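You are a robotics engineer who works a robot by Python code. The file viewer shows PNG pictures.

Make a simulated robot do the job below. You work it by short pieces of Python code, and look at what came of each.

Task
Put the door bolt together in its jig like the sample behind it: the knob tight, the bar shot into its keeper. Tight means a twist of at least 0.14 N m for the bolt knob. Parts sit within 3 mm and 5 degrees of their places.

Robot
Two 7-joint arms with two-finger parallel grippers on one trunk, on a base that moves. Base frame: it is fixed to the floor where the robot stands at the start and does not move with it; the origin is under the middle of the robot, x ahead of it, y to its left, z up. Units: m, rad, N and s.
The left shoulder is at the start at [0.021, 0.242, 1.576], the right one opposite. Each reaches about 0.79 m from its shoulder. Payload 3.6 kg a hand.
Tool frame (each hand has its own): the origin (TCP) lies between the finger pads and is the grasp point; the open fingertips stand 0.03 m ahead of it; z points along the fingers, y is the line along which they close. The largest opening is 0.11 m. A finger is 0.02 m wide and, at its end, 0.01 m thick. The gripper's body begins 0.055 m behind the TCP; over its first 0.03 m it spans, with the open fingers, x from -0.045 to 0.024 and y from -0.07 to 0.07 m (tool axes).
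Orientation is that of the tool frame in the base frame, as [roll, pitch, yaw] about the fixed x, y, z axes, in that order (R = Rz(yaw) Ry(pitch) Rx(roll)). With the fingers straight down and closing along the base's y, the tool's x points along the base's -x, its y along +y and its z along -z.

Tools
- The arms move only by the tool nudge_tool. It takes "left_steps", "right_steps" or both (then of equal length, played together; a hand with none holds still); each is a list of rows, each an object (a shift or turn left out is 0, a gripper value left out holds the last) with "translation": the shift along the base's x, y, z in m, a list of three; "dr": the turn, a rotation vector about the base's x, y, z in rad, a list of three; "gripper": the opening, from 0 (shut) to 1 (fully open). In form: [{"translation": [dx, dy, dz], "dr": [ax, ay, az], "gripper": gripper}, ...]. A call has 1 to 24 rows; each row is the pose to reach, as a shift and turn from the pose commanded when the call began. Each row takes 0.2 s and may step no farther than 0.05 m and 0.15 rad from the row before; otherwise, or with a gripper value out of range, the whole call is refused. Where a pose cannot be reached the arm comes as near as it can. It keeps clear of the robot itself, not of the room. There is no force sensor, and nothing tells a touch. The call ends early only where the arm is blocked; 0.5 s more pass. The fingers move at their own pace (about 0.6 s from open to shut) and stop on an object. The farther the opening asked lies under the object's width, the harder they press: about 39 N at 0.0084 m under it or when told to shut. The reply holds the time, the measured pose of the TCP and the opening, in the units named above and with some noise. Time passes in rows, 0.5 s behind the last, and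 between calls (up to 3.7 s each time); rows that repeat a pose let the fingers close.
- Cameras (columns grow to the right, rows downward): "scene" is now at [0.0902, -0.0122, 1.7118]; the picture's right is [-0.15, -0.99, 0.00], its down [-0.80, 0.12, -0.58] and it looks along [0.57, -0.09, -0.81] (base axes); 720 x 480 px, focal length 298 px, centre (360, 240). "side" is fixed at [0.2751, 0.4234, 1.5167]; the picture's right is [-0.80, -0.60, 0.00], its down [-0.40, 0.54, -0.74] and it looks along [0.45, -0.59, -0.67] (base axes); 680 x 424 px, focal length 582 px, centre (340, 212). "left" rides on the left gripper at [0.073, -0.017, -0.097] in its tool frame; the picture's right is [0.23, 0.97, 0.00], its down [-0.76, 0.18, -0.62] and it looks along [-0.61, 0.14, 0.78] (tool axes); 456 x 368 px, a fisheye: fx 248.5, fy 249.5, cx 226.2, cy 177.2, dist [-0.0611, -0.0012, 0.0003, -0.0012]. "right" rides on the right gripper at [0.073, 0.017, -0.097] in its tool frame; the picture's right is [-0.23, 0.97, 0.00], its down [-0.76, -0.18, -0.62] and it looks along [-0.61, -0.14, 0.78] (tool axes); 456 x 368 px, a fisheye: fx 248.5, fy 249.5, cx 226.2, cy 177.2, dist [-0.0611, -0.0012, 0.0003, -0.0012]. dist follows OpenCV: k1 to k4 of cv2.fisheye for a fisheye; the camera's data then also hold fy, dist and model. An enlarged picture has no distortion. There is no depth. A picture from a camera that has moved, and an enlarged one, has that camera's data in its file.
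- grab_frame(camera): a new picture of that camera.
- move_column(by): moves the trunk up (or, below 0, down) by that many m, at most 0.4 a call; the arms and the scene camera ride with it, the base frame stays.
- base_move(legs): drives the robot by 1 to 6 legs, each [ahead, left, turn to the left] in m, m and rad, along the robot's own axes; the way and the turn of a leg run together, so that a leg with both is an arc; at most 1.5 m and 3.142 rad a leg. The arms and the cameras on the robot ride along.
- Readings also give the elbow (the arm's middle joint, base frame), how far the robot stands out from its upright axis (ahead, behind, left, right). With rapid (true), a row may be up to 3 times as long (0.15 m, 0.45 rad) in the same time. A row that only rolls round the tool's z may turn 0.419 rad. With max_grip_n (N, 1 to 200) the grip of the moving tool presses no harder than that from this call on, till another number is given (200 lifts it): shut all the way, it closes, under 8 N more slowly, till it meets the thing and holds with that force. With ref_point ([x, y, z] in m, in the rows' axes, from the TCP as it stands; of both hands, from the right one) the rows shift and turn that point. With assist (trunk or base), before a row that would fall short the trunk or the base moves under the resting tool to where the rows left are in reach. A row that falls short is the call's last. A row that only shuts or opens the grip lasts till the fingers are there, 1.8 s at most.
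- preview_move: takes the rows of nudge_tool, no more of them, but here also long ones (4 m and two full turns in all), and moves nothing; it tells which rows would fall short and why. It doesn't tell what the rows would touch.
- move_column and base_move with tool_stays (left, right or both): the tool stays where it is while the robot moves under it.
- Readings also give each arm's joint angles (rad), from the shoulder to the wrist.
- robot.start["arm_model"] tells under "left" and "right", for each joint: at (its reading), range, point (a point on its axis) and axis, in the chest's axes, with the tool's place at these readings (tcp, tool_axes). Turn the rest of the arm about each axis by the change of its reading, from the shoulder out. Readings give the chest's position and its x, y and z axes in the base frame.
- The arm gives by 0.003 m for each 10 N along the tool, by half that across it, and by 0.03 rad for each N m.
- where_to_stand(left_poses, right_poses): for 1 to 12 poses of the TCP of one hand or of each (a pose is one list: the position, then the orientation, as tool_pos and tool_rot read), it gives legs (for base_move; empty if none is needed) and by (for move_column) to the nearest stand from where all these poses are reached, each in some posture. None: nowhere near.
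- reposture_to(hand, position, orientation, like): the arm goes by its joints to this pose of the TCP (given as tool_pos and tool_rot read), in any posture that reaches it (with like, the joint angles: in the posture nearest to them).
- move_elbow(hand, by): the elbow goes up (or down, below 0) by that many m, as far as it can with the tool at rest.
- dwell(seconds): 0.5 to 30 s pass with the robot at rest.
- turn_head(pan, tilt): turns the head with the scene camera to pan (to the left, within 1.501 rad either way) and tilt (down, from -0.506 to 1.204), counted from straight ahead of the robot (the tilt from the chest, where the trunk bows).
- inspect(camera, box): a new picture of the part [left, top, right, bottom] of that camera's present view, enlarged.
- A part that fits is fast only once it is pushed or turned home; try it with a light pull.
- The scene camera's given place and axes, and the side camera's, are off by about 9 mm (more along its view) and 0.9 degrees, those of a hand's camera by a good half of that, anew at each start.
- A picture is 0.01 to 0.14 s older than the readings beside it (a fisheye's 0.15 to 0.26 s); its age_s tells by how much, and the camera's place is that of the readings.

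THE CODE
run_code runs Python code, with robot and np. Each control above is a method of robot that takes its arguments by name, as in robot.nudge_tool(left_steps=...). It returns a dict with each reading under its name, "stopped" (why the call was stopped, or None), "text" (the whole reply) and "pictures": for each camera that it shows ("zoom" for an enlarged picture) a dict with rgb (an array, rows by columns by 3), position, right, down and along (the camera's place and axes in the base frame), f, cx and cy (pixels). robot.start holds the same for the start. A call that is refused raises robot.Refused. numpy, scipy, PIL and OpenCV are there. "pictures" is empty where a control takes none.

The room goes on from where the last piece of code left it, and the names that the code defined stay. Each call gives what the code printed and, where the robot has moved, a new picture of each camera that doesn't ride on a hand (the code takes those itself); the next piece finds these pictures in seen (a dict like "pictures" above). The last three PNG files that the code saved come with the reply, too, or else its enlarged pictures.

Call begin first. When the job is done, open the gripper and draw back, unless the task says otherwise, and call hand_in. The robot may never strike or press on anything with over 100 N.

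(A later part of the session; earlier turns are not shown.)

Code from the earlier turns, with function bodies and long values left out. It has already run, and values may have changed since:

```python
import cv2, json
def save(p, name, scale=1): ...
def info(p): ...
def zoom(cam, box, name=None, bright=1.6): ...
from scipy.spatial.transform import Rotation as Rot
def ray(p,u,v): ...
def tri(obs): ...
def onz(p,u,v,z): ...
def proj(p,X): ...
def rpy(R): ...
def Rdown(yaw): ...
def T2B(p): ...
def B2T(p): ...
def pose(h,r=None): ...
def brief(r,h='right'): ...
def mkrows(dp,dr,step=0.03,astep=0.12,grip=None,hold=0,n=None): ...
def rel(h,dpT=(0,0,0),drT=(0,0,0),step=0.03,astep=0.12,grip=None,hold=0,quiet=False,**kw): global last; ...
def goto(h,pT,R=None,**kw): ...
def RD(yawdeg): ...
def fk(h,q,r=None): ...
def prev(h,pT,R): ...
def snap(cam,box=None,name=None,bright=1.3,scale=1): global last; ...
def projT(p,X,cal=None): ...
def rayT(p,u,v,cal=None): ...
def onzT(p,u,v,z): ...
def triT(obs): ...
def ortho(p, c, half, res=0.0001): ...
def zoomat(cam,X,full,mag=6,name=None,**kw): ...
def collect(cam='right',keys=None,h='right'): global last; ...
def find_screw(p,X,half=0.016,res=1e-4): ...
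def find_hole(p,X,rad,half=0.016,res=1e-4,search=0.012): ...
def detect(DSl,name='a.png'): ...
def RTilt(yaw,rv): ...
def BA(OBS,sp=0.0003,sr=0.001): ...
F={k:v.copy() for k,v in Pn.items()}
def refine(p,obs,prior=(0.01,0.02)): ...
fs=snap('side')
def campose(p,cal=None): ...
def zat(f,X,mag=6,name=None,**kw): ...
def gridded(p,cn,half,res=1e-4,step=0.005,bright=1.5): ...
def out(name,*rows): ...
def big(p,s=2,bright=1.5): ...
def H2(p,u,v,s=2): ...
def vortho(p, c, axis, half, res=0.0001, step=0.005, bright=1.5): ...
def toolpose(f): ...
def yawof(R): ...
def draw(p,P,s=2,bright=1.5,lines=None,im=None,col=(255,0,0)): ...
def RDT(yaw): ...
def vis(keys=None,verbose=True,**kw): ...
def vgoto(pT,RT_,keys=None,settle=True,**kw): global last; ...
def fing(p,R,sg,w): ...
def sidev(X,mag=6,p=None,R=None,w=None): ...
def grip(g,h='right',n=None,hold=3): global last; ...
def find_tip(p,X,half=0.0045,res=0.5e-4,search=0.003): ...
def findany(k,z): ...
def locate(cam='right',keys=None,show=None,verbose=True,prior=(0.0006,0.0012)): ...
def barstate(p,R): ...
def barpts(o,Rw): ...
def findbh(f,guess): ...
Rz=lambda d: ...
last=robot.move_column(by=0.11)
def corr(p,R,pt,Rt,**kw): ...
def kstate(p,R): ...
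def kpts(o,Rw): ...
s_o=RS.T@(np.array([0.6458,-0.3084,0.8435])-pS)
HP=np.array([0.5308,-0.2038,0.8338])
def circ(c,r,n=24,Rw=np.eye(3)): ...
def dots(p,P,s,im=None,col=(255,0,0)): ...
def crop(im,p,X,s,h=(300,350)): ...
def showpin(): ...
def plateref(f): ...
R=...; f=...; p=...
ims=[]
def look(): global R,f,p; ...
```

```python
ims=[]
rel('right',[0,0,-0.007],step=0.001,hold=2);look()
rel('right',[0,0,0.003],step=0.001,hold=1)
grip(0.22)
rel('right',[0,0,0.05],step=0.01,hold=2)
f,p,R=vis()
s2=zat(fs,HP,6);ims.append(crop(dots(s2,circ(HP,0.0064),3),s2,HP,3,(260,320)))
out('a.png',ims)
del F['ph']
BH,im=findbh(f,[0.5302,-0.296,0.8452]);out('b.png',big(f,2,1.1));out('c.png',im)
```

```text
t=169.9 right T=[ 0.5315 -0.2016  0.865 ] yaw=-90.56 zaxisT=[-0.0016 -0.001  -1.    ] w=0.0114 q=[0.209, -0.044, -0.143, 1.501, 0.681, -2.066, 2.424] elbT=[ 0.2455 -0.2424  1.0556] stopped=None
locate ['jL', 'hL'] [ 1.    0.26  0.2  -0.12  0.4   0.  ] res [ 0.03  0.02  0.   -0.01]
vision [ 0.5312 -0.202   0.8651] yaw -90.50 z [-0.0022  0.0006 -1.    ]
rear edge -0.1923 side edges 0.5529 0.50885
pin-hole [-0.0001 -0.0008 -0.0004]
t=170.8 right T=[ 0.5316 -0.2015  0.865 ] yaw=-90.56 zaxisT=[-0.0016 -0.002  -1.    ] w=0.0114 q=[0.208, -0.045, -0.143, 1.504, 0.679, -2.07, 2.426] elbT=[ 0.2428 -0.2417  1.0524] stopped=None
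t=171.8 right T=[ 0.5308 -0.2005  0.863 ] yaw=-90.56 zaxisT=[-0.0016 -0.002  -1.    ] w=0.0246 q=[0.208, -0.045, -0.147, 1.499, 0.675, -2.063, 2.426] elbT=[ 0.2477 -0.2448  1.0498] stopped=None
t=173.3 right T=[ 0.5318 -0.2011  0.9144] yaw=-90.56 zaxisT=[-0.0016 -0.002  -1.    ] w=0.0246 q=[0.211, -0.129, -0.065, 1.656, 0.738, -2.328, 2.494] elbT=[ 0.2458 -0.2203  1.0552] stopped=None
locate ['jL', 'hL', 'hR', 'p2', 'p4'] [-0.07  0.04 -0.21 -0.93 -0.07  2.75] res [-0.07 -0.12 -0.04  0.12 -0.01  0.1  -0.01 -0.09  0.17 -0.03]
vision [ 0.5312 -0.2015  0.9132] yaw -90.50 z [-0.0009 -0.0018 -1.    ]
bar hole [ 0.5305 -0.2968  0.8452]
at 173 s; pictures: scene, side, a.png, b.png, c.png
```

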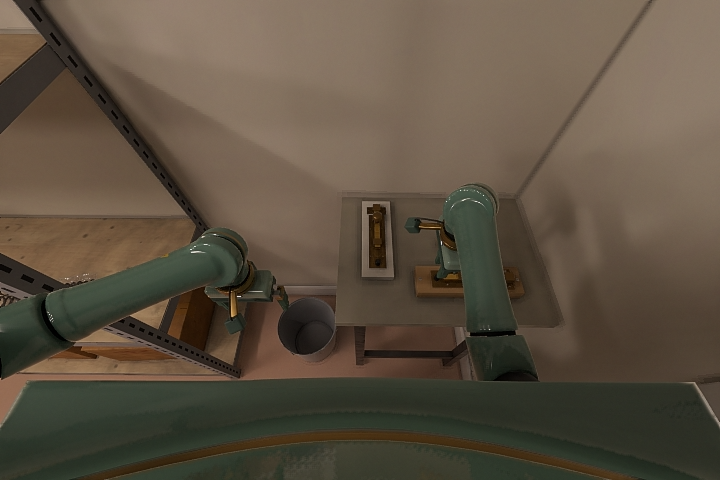

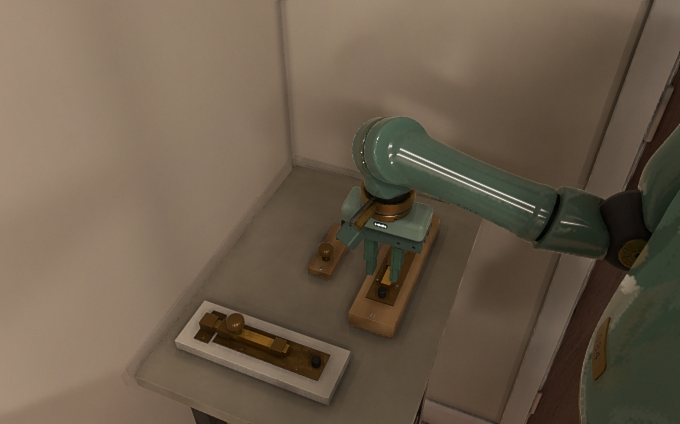

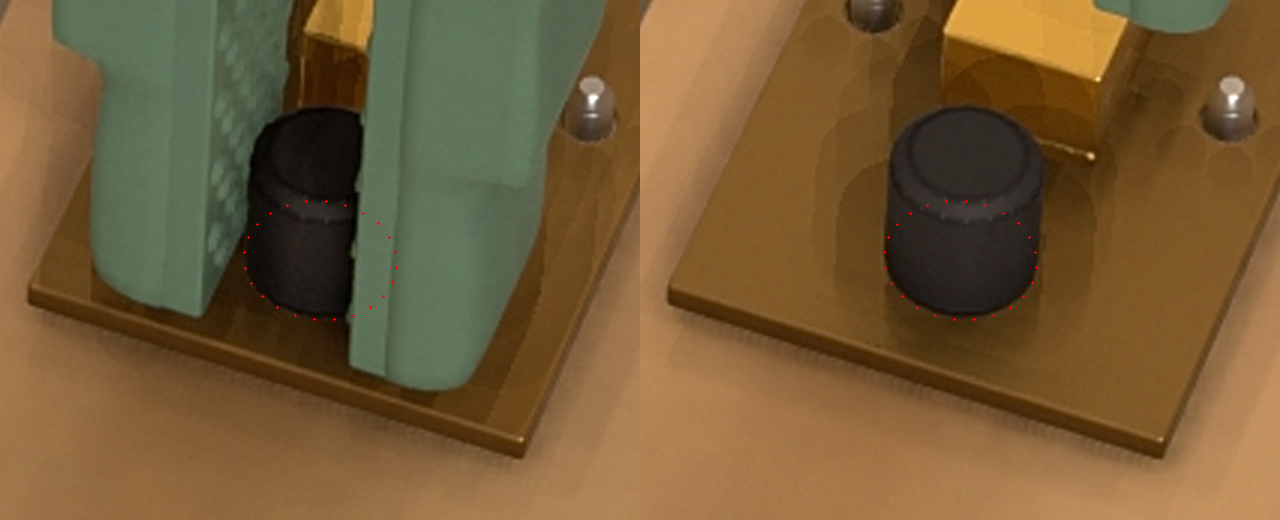

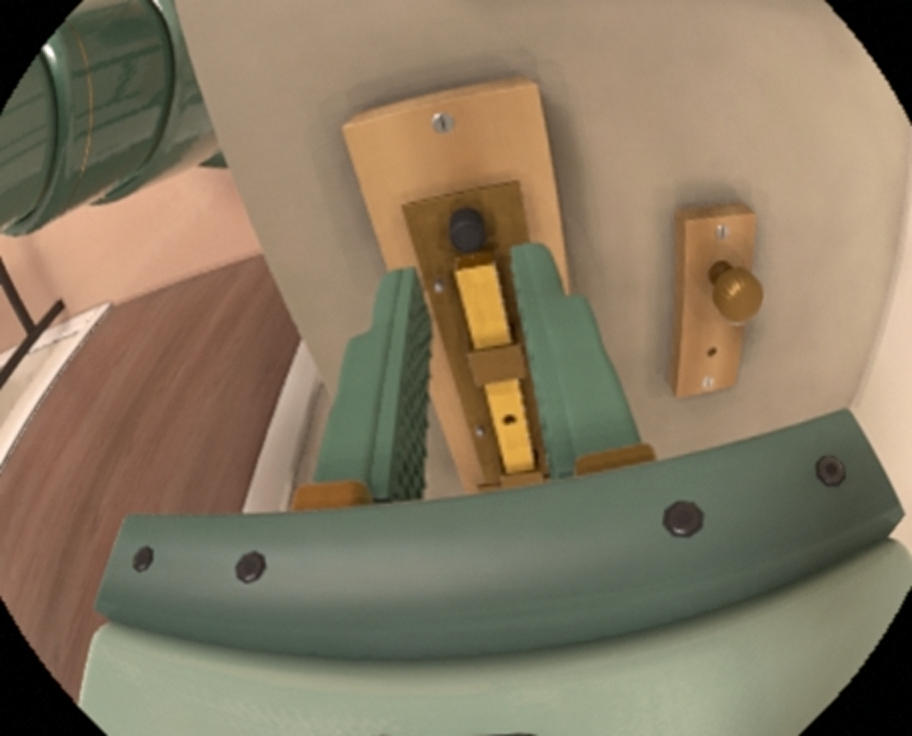

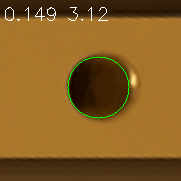

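```python
goto('right',[0.60,-0.25,0.93],RD(0),grip=0.4)
goto('right',[0.6455,-0.2574,0.91],RD(90))
goto('right',[0.6455,-0.2574,0.885],RD(90),step=0.01,hold=2)
print(last['stands out'])
f,p,R=vis(show='b.png')
zq=zat(f,[0.6455,-0.2574,0.83],4)
out('a.png',[gridded(zq,[0.6455,-0.255,0.8148],(0.02,0.02),res=0.5e-4),gridded(zq,[0.6455,-0.255,0.836],(0.02,0.02),res=0.5e-4)]);out('c.png',big(f,2,1.1))
```

```text
t=176.5 right T=[ 0.5985 -0.2497  0.9288] yaw=0.03 zaxisT=[-0.004   0.0036 -1.    ] w=0.0434 q=[0.485, 0.243, -0.358, 1.41, 1.145, -2.194, 1.077] elbT=[ 0.3175 -0.3281  1.0912] stopped=None
t=179.8 right T=[ 0.6459 -0.2572  0.9103] yaw=90.22 zaxisT=[ 0.0016  0.002  -1.    ] w=0.0434 q=[0.71, 0.319, -0.635, 1.084, 1.196, -1.861, -0.627] elbT=[ 0.3705 -0.3429  1.1352] stopped=None
t=180.9 right T=[ 0.6462 -0.2566  0.884 ] yaw=90.22 zaxisT=[ 0.0016  0.002  -1.    ] w=0.0434 q=[0.71, 0.293, -0.654, 0.984, 1.136, -1.745, -0.703] elbT=[ 0.3721 -0.3317  1.1307] stopped=None
[0.574, 0.314, 0.52, 0.39]
locate ['jL', 'hR', 'p1', 'p2', 'p3', 'p4'] [-0.84 -0.02 -1.32 -0.05  0.28 -0.3 ] res [-0.17  0.11  0.02  0.03  0.03 -0.02  0.08 -0.07 -0.02  0.14  0.   -0.15]
vision [ 0.6451 -0.2579  0.8846] yaw 90.25 z [ 0.0022  0.0018 -1.    ]
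at 181 s; pictures: scene, side, b.png, a.png, c.png
```

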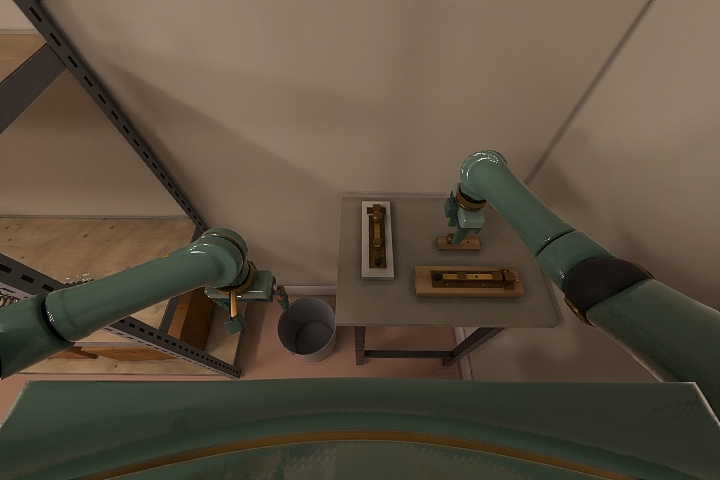

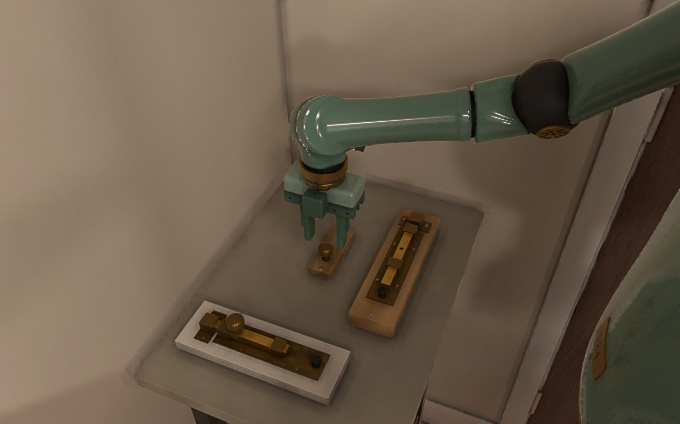

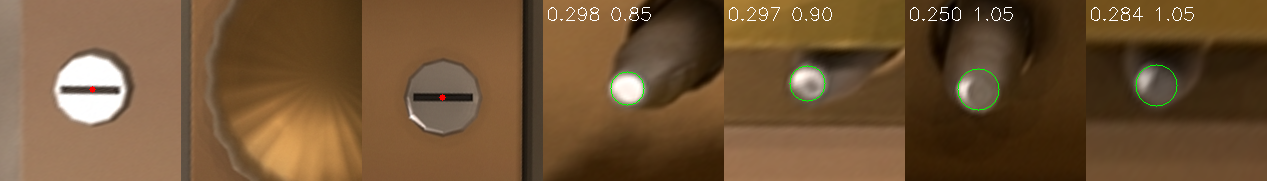

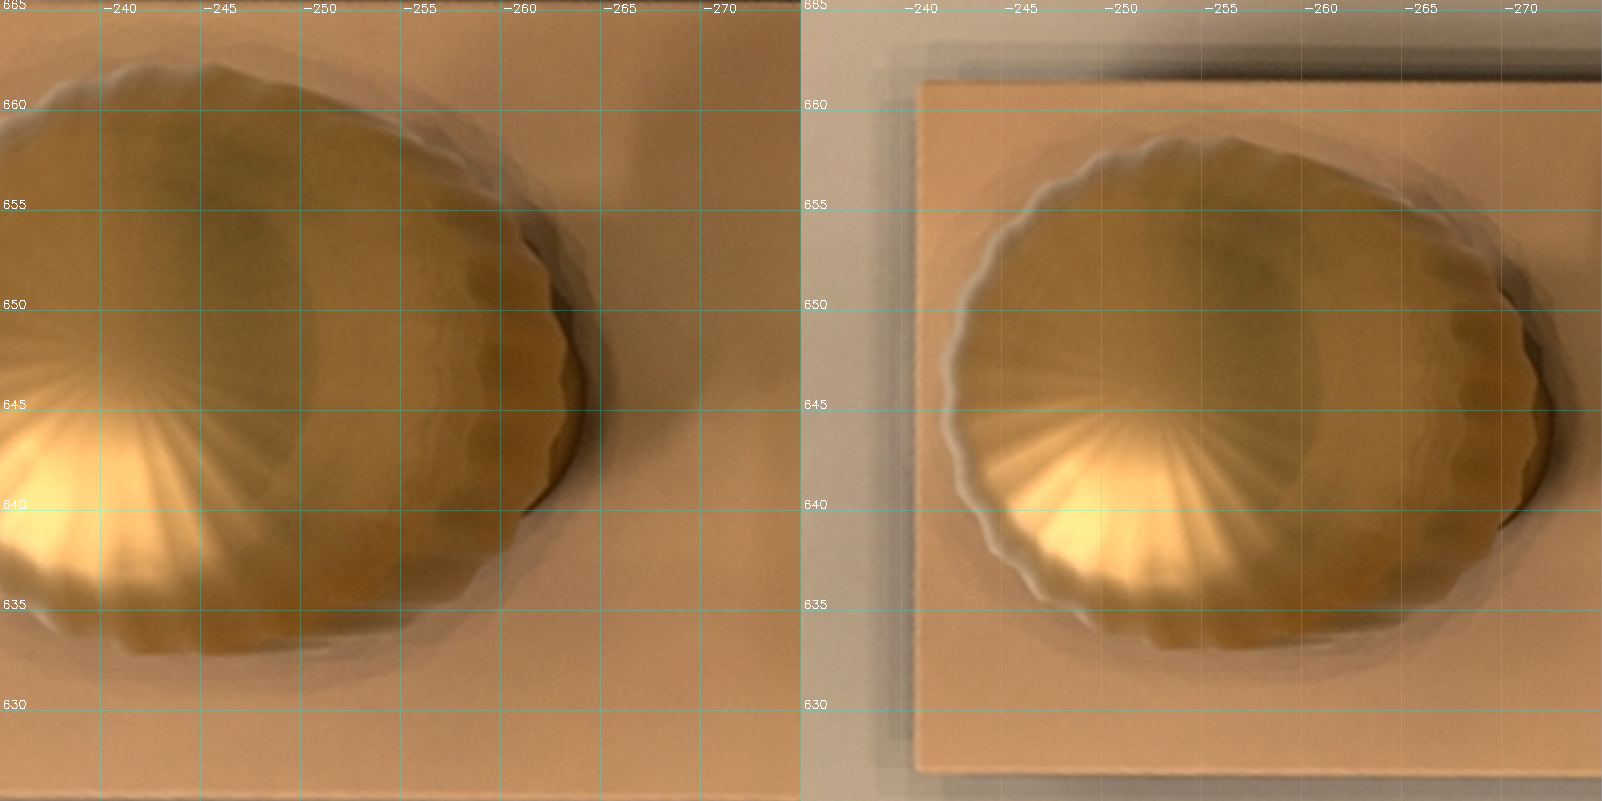

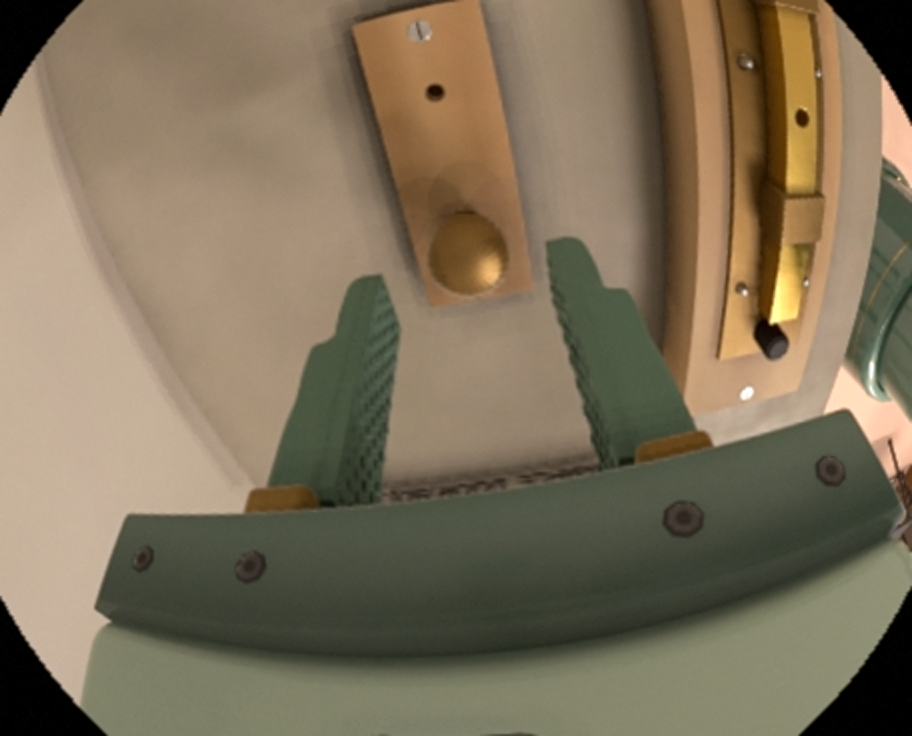

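```python
KN=np.array([0.6457,-0.2574,0.8148])
corr(p,R,[0.6454,-0.2574,0.8555],RDT(90),step=0.007,hold=3)
KS=['hR','p3','p1','jL','p2']
f,p,R=vis(keys=KS);print('knob axis in tool',R.T@(KN+[0,0,0.021]-p))
s1,im=sidev(KN+[0,0,0.015],6,p,R,last['right_gripper_width']);out('a.png',im)
zq=zat(f,KN+[0,0,0.018],4)
out('b.png',[gridded(zq,[0.6455,-0.255,0.8148],(0.025,0.02),res=0.5e-4),gridded(zq,[0.6455,-0.255,0.838],(0.025,0.02),res=0.5e-4)])
```

```text
t=182.6 right T=[ 0.6464 -0.2584  0.8554] yaw=89.76 zaxisT=[ 0.0036  0.001  -1.    ] w=0.0434 q=[0.726, 0.255, -0.675, 0.841, 1.077, -1.607, -0.792] elbT=[ 0.3748 -0.3227  1.1349] stopped=None
locate ['hR', 'p3', 'p1', 'p2'] [-0.25 -0.2  -0.66 -0.15  0.54 -2.22] res [-0.02  0.09  0.   -0.08  0.12  0.1  -0.09 -0.07]
vision [ 0.6451 -0.2581  0.8558] yaw 89.81 z [ 0.0008  0.0026 -1.    ]
knob axis in tool [-0.0006 -0.0006  0.02  ]
at 183 s; pictures: scene, side, a.png, b.png
```

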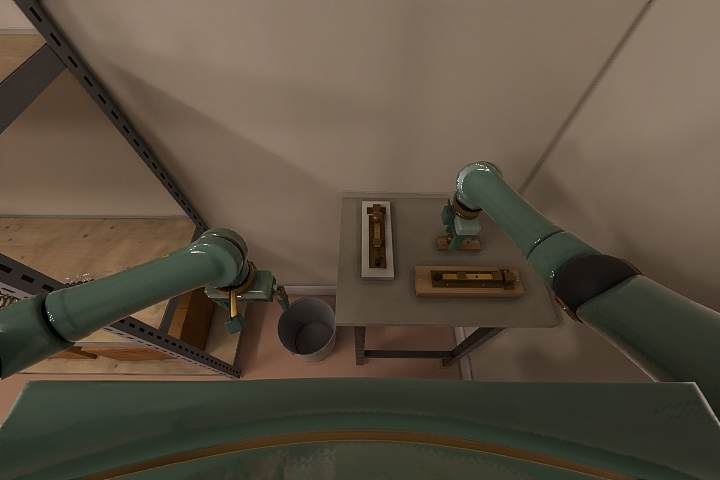

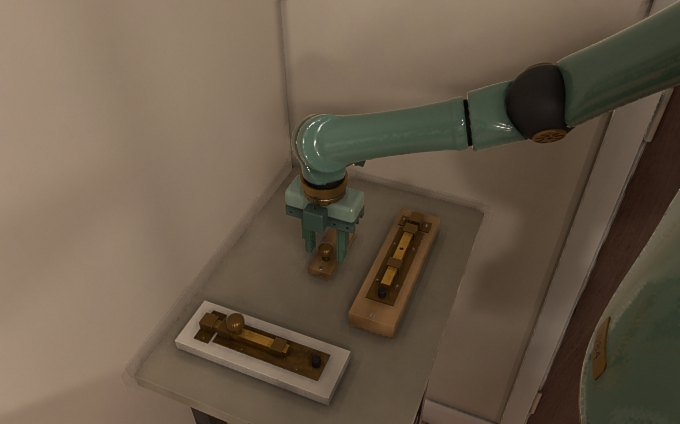

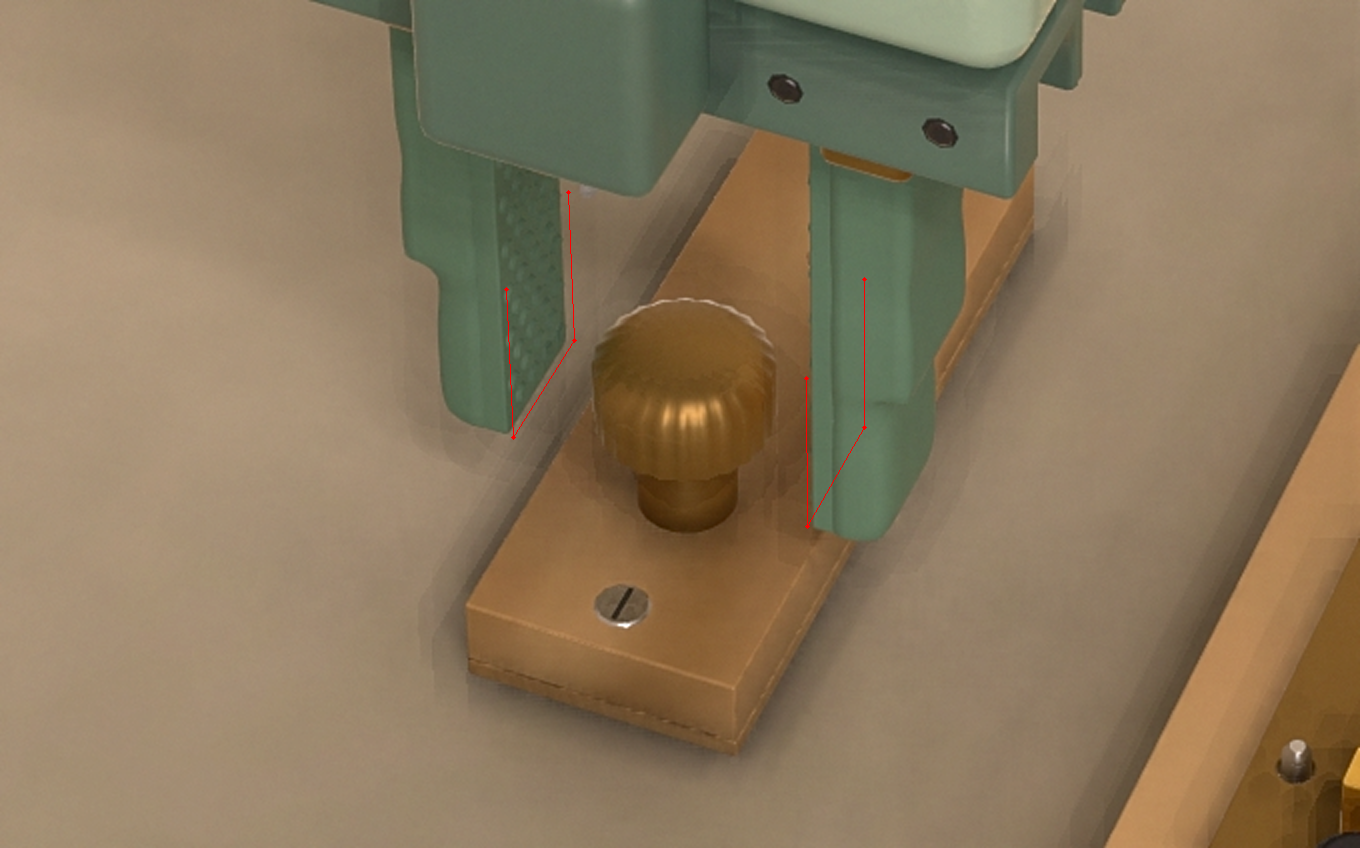

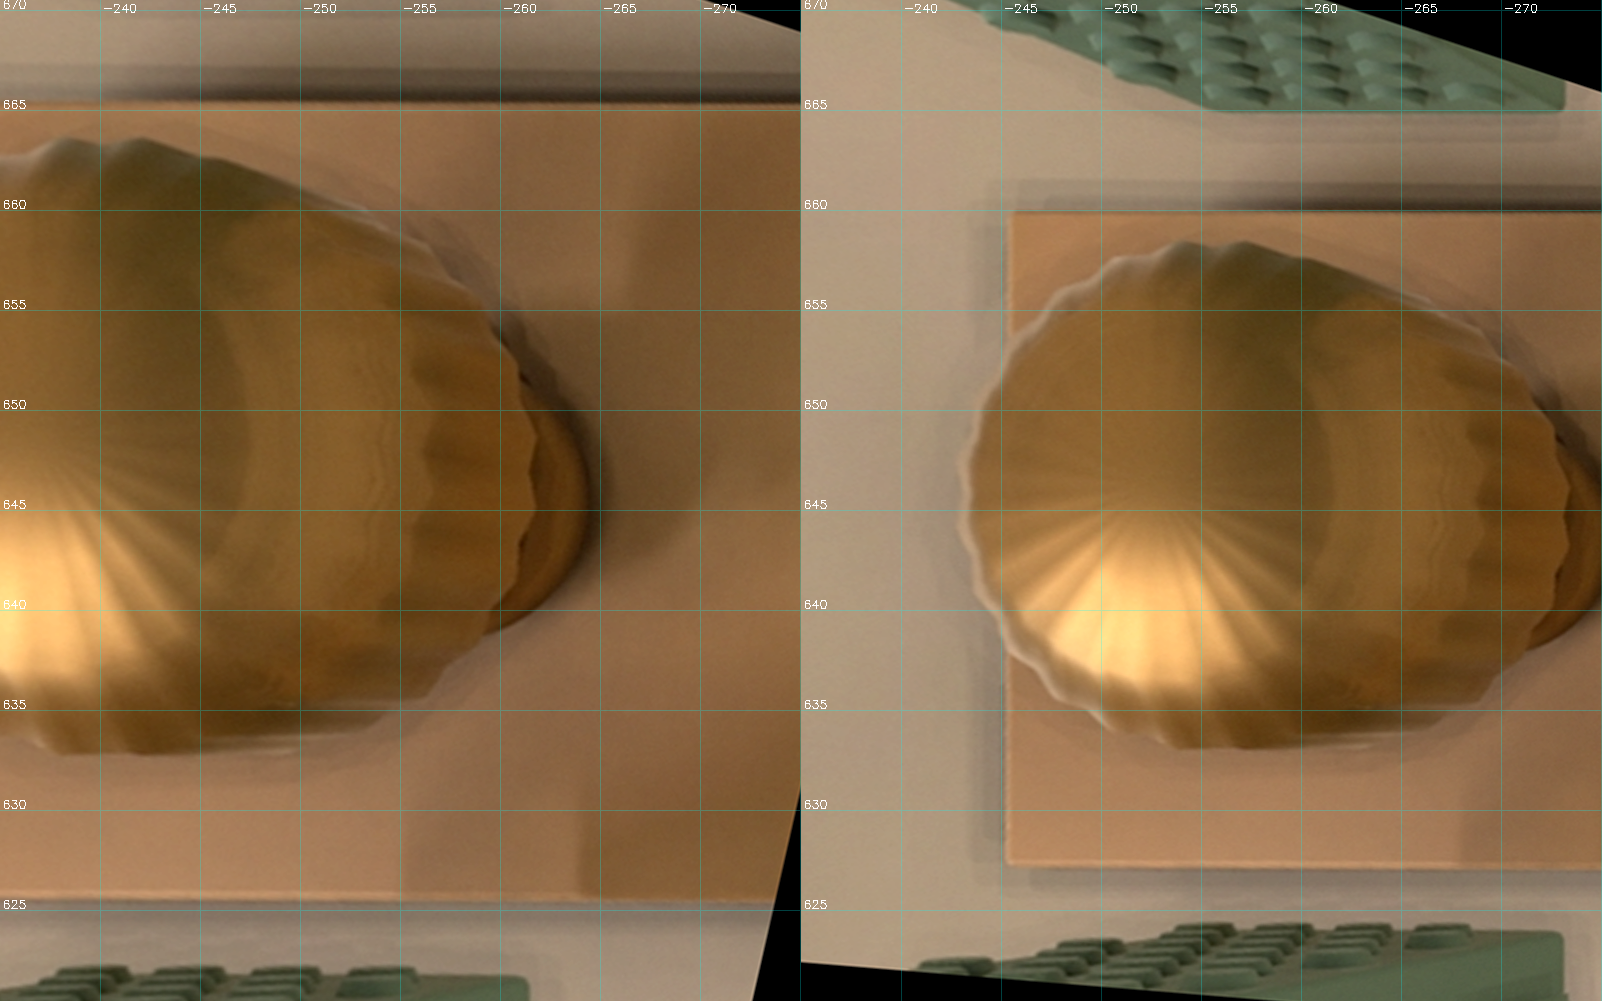

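```python
rel('right',[0.0002,0.0007,0],hold=3)
f,p,R=vis(keys=KS);print('knob axis in tool',R.T@(KN+[0,0,0.021]-p))
grip(0,n=25)
f,p,R=vis(keys=KS);fN,pN,RN=f,p,R
n_o=R.T@(KN-p);print('knob base in tool',n_o)
zN=zat(f,KN+[0,0,0.018],4)
rel('right',[0,0,0.005],step=0.001,hold=1)
f,p,R=vis(keys=KS)
s1=zat(fs,KN+[0,0,0.015],6)
out('a.png',crop(big(s1,3),s1,KN+[0,0,0.015],3,(330,400)))
zq=zat(f,p+R@n_o+[0,0,0.018],4)
out('b.png',[big(zN),big(zq)])
```

```text
t=183.5 right T=[ 0.6453 -0.2573  0.8564] yaw=89.76 zaxisT=[ 0.0036  0.001  -1.    ] w=0.0434 q=[0.728, 0.251, -0.677, 0.836, 1.075, -1.604, -0.794] elbT=[ 0.3782 -0.3229  1.1348] stopped=None
locate ['hR', 'p3', 'p1', 'p2'] [-0.96 -0.19 -0.59 -0.5  -0.72  1.22] res [ 0.07  0.01 -0.05 -0.2   0.15 -0.01 -0.16  0.27]
vision [ 0.6455 -0.2571  0.8556] yaw 89.75 z [ 0.0018  0.002  -1.    ]
knob axis in tool [ 0.0004 -0.0002  0.0198]
t=185.1 right T=[ 0.6456 -0.2571  0.8567] yaw=89.76 zaxisT=[ 0.0036  0.001  -1.    ] w=0.0239 q=[0.73, 0.25, -0.677, 0.834, 1.075, -1.606, -0.794] elbT=[ 0.375  -0.3233  1.1349] stopped=None
locate ['hR', 'p3', 'p1', 'p2'] [-1.05 -0.2  -0.56 -0.46 -0.71  0.76] res [ 0.05  0.01 -0.05 -0.18  0.2  -0.   -0.18  0.2 ]
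vision [ 0.6457 -0.2569  0.8559] yaw 89.78 z [ 0.0013  0.0016 -1.    ]
knob base in tool [0.0006 0.0001 0.0411]
t=186.4 right T=[ 0.646  -0.257   0.8589] yaw=89.70 zaxisT=[-0.0006  0.002  -1.    ] w=0.0239 q=[0.726, 0.255, -0.672, 0.855, 1.084, -1.628, -0.778] elbT=[ 0.376  -0.323   1.1322] stopped=None
locate ['hR', 'p3', 'p1', 'jL', 'p2'] [-0.28 -0.16 -0.15 -1.54  0.31  0.41] res [ 0.1   0.11 -0.08 -0.22  0.19 -0.11 -0.16  0.15 -0.02  0.07]
vision [ 0.6454 -0.2567  0.8596] yaw 89.72 z [-0.002  0.002 -1.   ]
at 186 s; pictures: scene, side, a.png, b.png
```

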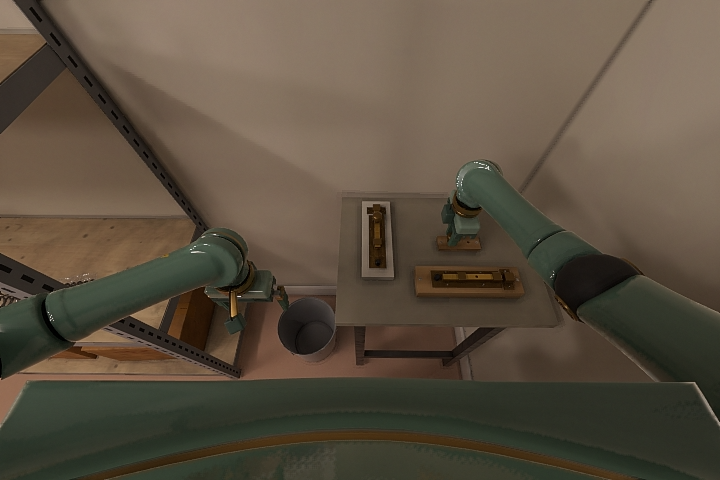

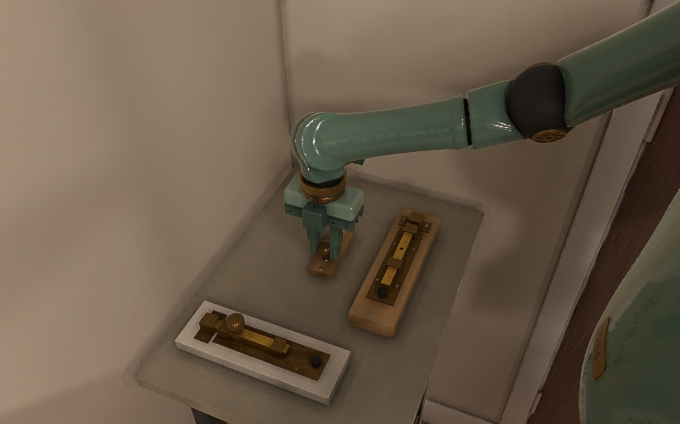

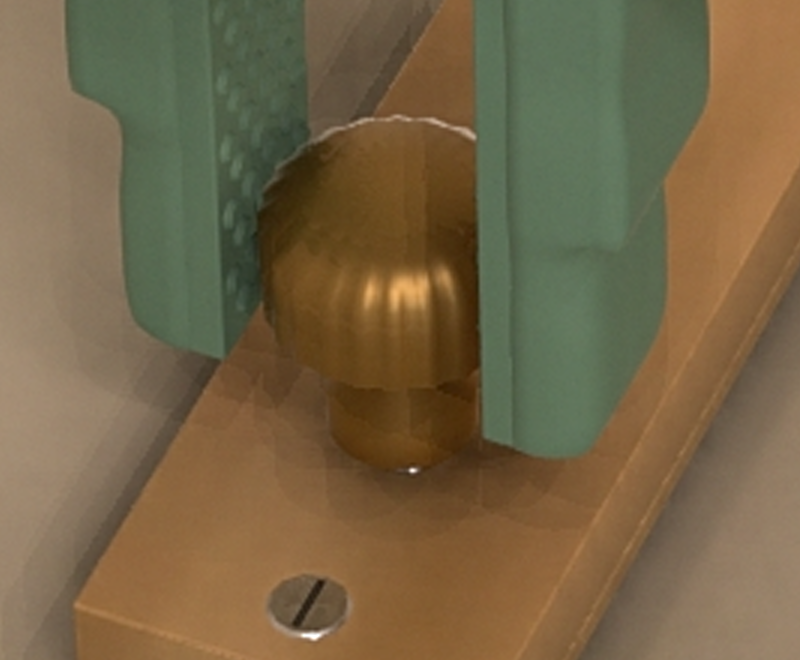

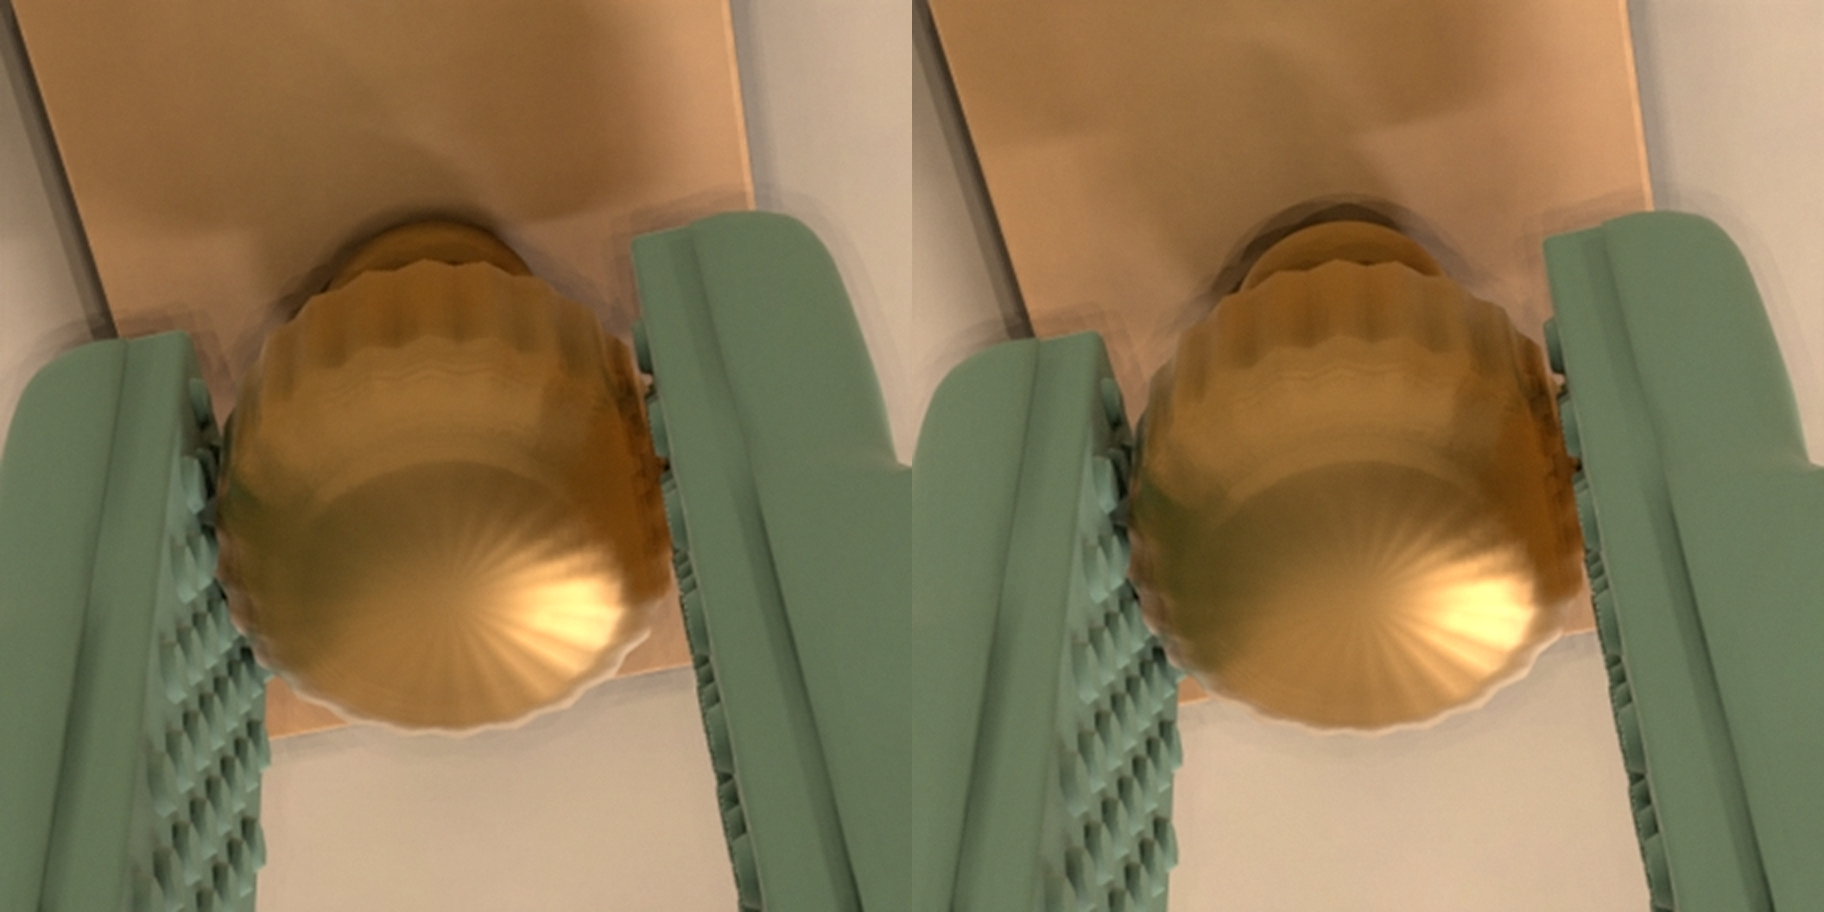

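```python
rel('right',[0,0,0.02],step=0.003)
rel('right',[0,0,0.035],step=0.01)
goto('right',[0.5304,-0.2968,0.915],RD(90),hold=2)
f,p,R=vis()
RL=Rot.from_rotvec(T2B([0,0,np.radians(12)])).as_matrix()@RTilt(-90,(-52,0,0))
prev('left',[0.44,-0.03,0.905],RL)
brief(last,'left')
s1=zat(fs,p+R@n_o,6)
out('a.png',crop(big(s1,3),s1,p+R@n_o,3,(330,400)))
```

```text
t=188.1 right T=[ 0.6459 -0.2559  0.8798] yaw=89.82 zaxisT=[ 0.0006  0.002  -1.    ] w=0.0239 q=[0.717, 0.281, -0.654, 0.955, 1.122, -1.728, -0.71] elbT=[ 0.3744 -0.3315  1.1321] stopped=None
t=189.3 right T=[ 0.6466 -0.2564  0.9156] yaw=89.82 zaxisT=[ 0.0006  0.002  -1.    ] w=0.0238 q=[0.712, 0.318, -0.625, 1.098, 1.204, -1.89, -0.6] elbT=[ 0.3722 -0.3447  1.1355] stopped=None
t=190.8 right T=[ 0.5301 -0.2932  0.9147] yaw=89.70 zaxisT=[-0.0046 -0.009  -0.9999] w=0.0238 q=[0.363, 0.595, -0.574, 1.674, 1.332, -2.007, -0.37] elbT=[ 0.2744 -0.4247  1.1077] stopped=None
locate ['jL', 'hL', 'hR', 'p1', 'p3', 'p4', 'k1'] [-0.88  0.25 -0.69 -0.19 -0.53 -0.85] res [ 0.1  -0.03  0.    0.   -0.11 -0.1   0.1   0.1  -0.11 -0.02 -0.1  -0.05  0.08  0.11]
vision [ 0.5311 -0.2927  0.914 ] yaw 89.77 z [-0.0033 -0.0096 -0.9999]
[0.44, -0.03, 0.905] every row is in reach
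t=190.8 left T=[0.4499 0.2024 0.8934] yaw=0.15 zaxisT=[-0.      0.0006 -1.    ] w=0.1099 q=[0.487, 0.792, -1.103, 1.911, 1.276, -1.716, 1.517] elbT=[0.2788 0.4251 1.1457] stopped=None
at 191 s; pictures: scene, side, a.png
```

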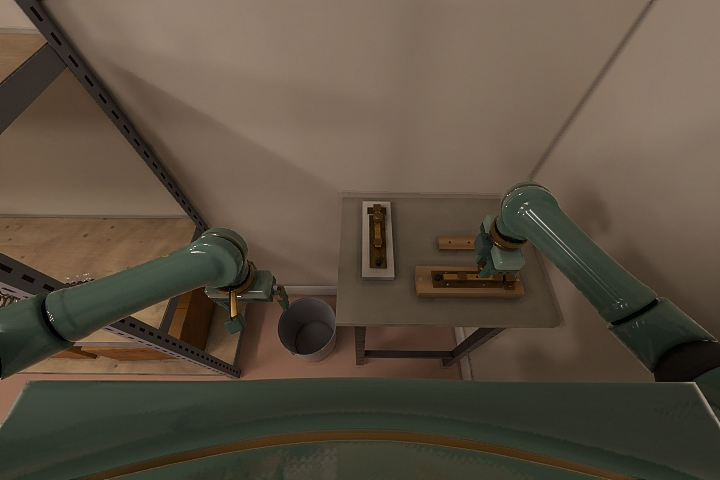

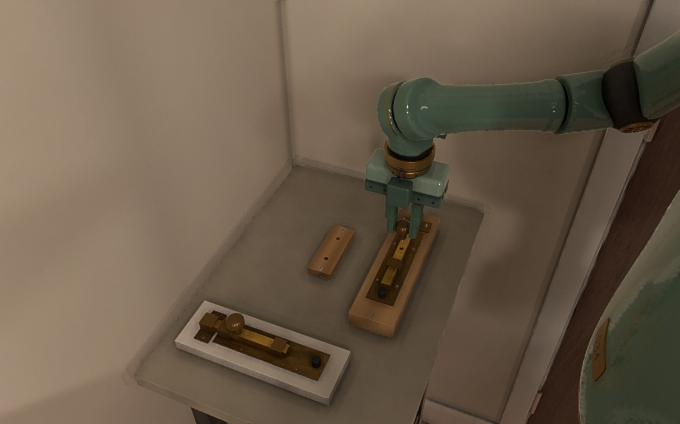

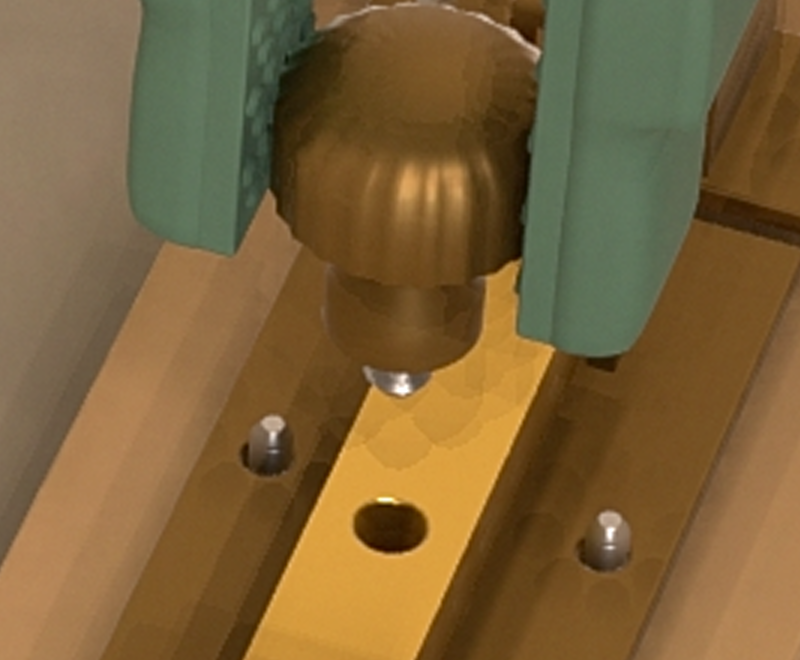

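```python
print(last['stands out'], last['robot x, y, heading'])
sc=dict(seen['scene']);sc['cam']='scene';sd=dict(seen['side']);sd['cam']='side'
def vline(obs):
    A=[];b=[]
    for p_,u,v in obs:
        o,d=rayT(p_,u,v);n=np.array([d[1],-d[0]]);n/=np.linalg.norm(n);A.append(n);b.append(n@o[:2])
    return np.linalg.lstsq(np.array(A),np.array(b),rcond=None)[0]
print('room corner',vline([(sc,600,78),(sc,540,163),(sd,283,30),(sd,290,130)]))
last=robot.move_elbow(hand='right',by=-0.06);brief(last);print(last['stands out'])
goto('left',[0.44,0.12,0.95],RTilt(-45,(-10,0,0)))
goto('left',[0.44,-0.03,0.905],RL,hold=2)
fl=snap('left',None,'a.png',1,2)
```

```text
[0.457, 0.315, 0.521, 0.48] [0.1295, 0.0143, 0.251]
room corner [ 0.817  -0.4845]
t=192.2 right T=[ 0.5305 -0.2956  0.9138] yaw=89.70 zaxisT=[-0.0046 -0.007  -1.    ] w=0.0238 q=[0.211, 0.108, -0.007, 1.67, 0.972, -2.34, -0.681] elbT=[ 0.244 -0.299  1.054] stopped=None
[0.461, 0.314, 0.519, 0.375]
t=194.0 left T=[0.4394 0.12   0.9503] yaw=-45.83 zaxisT=[-0.0008 -0.1788 -0.9839] w=0.1099 q=[0.599, 0.737, -1.162, 2.065, 1.396, -1.723, 0.895] elbT=[0.3049 0.4111 1.1509] stopped=None
t=196.1 left T=[ 0.4402 -0.029   0.906 ] yaw=-77.99 zaxisT=[ 0.1613 -0.7666 -0.6216] w=0.1099 q=[0.422, 0.557, -1.239, 1.77, 1.068, -0.616, -0.298] elbT=[0.2792 0.365  1.0989] stopped=None
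at 196 s; pictures: scene, side, a.png
```

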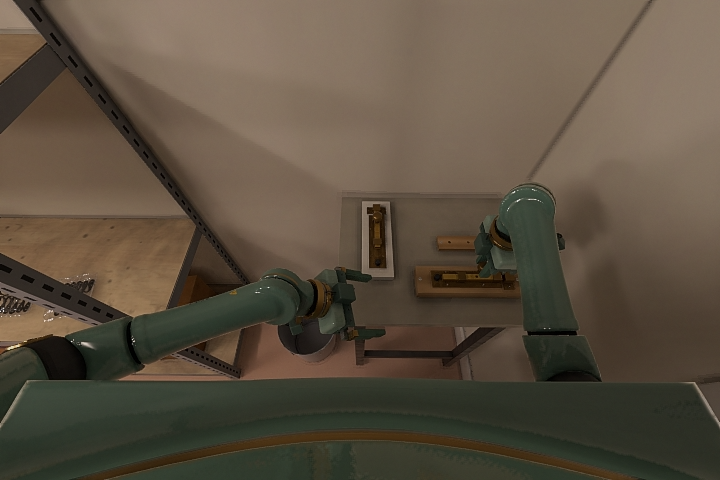

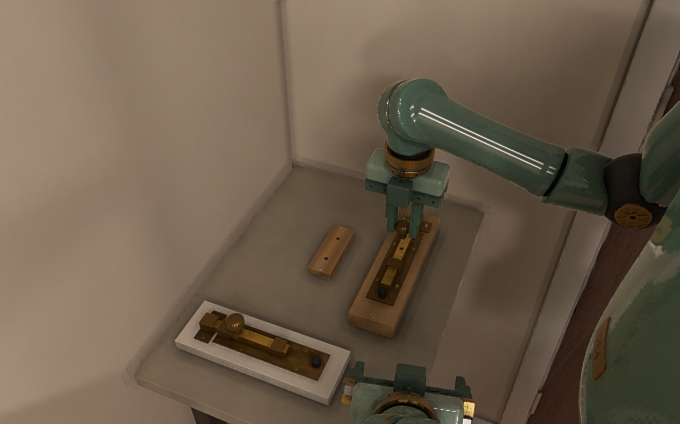

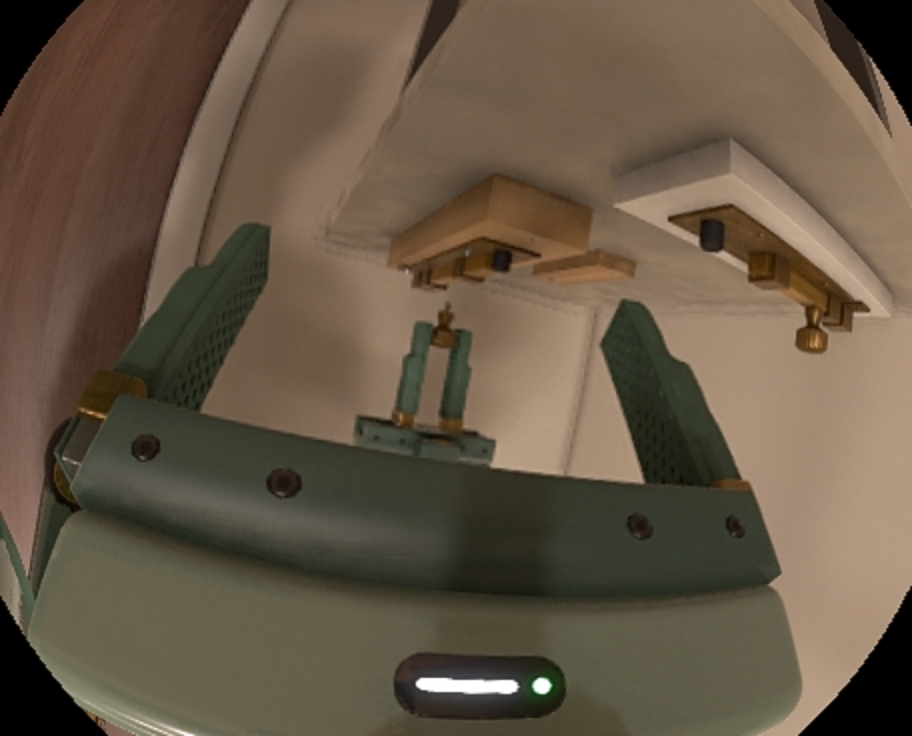

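```python
last=robot.move_column(by=0.05);brief(last)
last=robot.base_move(legs=[[0,0.06,0]]);brief(last);brief(last,'left');print(last['stands out'],last['robot x, y, heading'],last['stopped'])
goto('right',[0.5304,-0.2968,0.915],RD(90),hold=2)
goto('left',[0.44,-0.03,0.90],RL,hold=2)
print(last['stands out'])
f,p,R=vis()
def upright(p_,s=3,bright=1.6):
    # picture turned so that the room's up is up
    o,Rc=campose(p_);up=Rc.T@[0,0,1.];ang=np.degrees(np.arctan2(up[0],-up[1]))
    im=big(p_,s,bright);H,W=im.shape[:2];M=cv2.getRotationMatrix2D((W/2,H/2),ang,1);return cv2.warpAffine(im,M,(W,H))
fl=snap('left');zl=zat(fl,p+R@n_o+[0,0,-0.005],6);out('a.png',upright(zl))
```

```text
t=197.3 right T=[ 0.5285 -0.2971  0.9646] yaw=89.70 zaxisT=[-0.0026 -0.007  -1.    ] w=0.0238 q=[0.227, 0.291, -0.19, 1.655, 1.138, -2.264, -0.541] elbT=[ 0.2474 -0.3473  1.1157] stopped=None
t=199.0 right T=[ 0.5303 -0.2349  0.9655] yaw=89.70 zaxisT=[-0.0026 -0.007  -1.    ] w=0.0238 q=[0.227, 0.29, -0.188, 1.655, 1.138, -2.265, -0.539] elbT=[ 0.2487 -0.2855  1.117 ] stopped=None
t=199.0 left T=[0.4406 0.0314 0.9559] yaw=-78.04 zaxisT=[ 0.1603 -0.7668 -0.6216] w=0.1099 q=[0.524, 0.572, -1.375, 1.752, 1.031, -0.527, -0.211] elbT=[0.2957 0.4288 1.1639] stopped=None
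[0.458, 0.314, 0.454, 0.389] [0.1153, 0.0699, 0.245] None
t=200.1 right T=[ 0.5298 -0.2973  0.9125] yaw=90.39 zaxisT=[ 0.0006 -0.007  -1.    ] w=0.0238 q=[0.215, 0.401, -0.18, 1.45, 1.042, -1.925, -0.836] elbT=[ 0.2399 -0.3204  1.127 ] stopped=None
t=201.3 left T=[ 0.4427 -0.0282  0.9007] yaw=-78.00 zaxisT=[ 0.1663 -0.7705 -0.6153] w=0.1099 q=[0.511, 0.337, -1.438, 1.431, 1.016, -0.394, -0.328] elbT=[0.3034 0.3592 1.1397] stopped=None
[0.458, 0.314, 0.386, 0.437]
locate ['jL', 'hL', 'hR', 'p1', 'p3', 'p4', 'k1', 'k2'] [-0.79  0.24 -0.8  -0.79  0.64 -0.1 ] res [ 0.17  0.12 -0.01 -0.13 -0.06 -0.07  0.11  0.08 -0.1  -0.02 -0.18 -0.11  0.02  0.09  0.02  0.03]
vision [ 0.5298 -0.2966  0.9124] yaw 90.29 z [-0.0016 -0.0041 -1.    ]
at 201 s; pictures: scene, side, a.png
```

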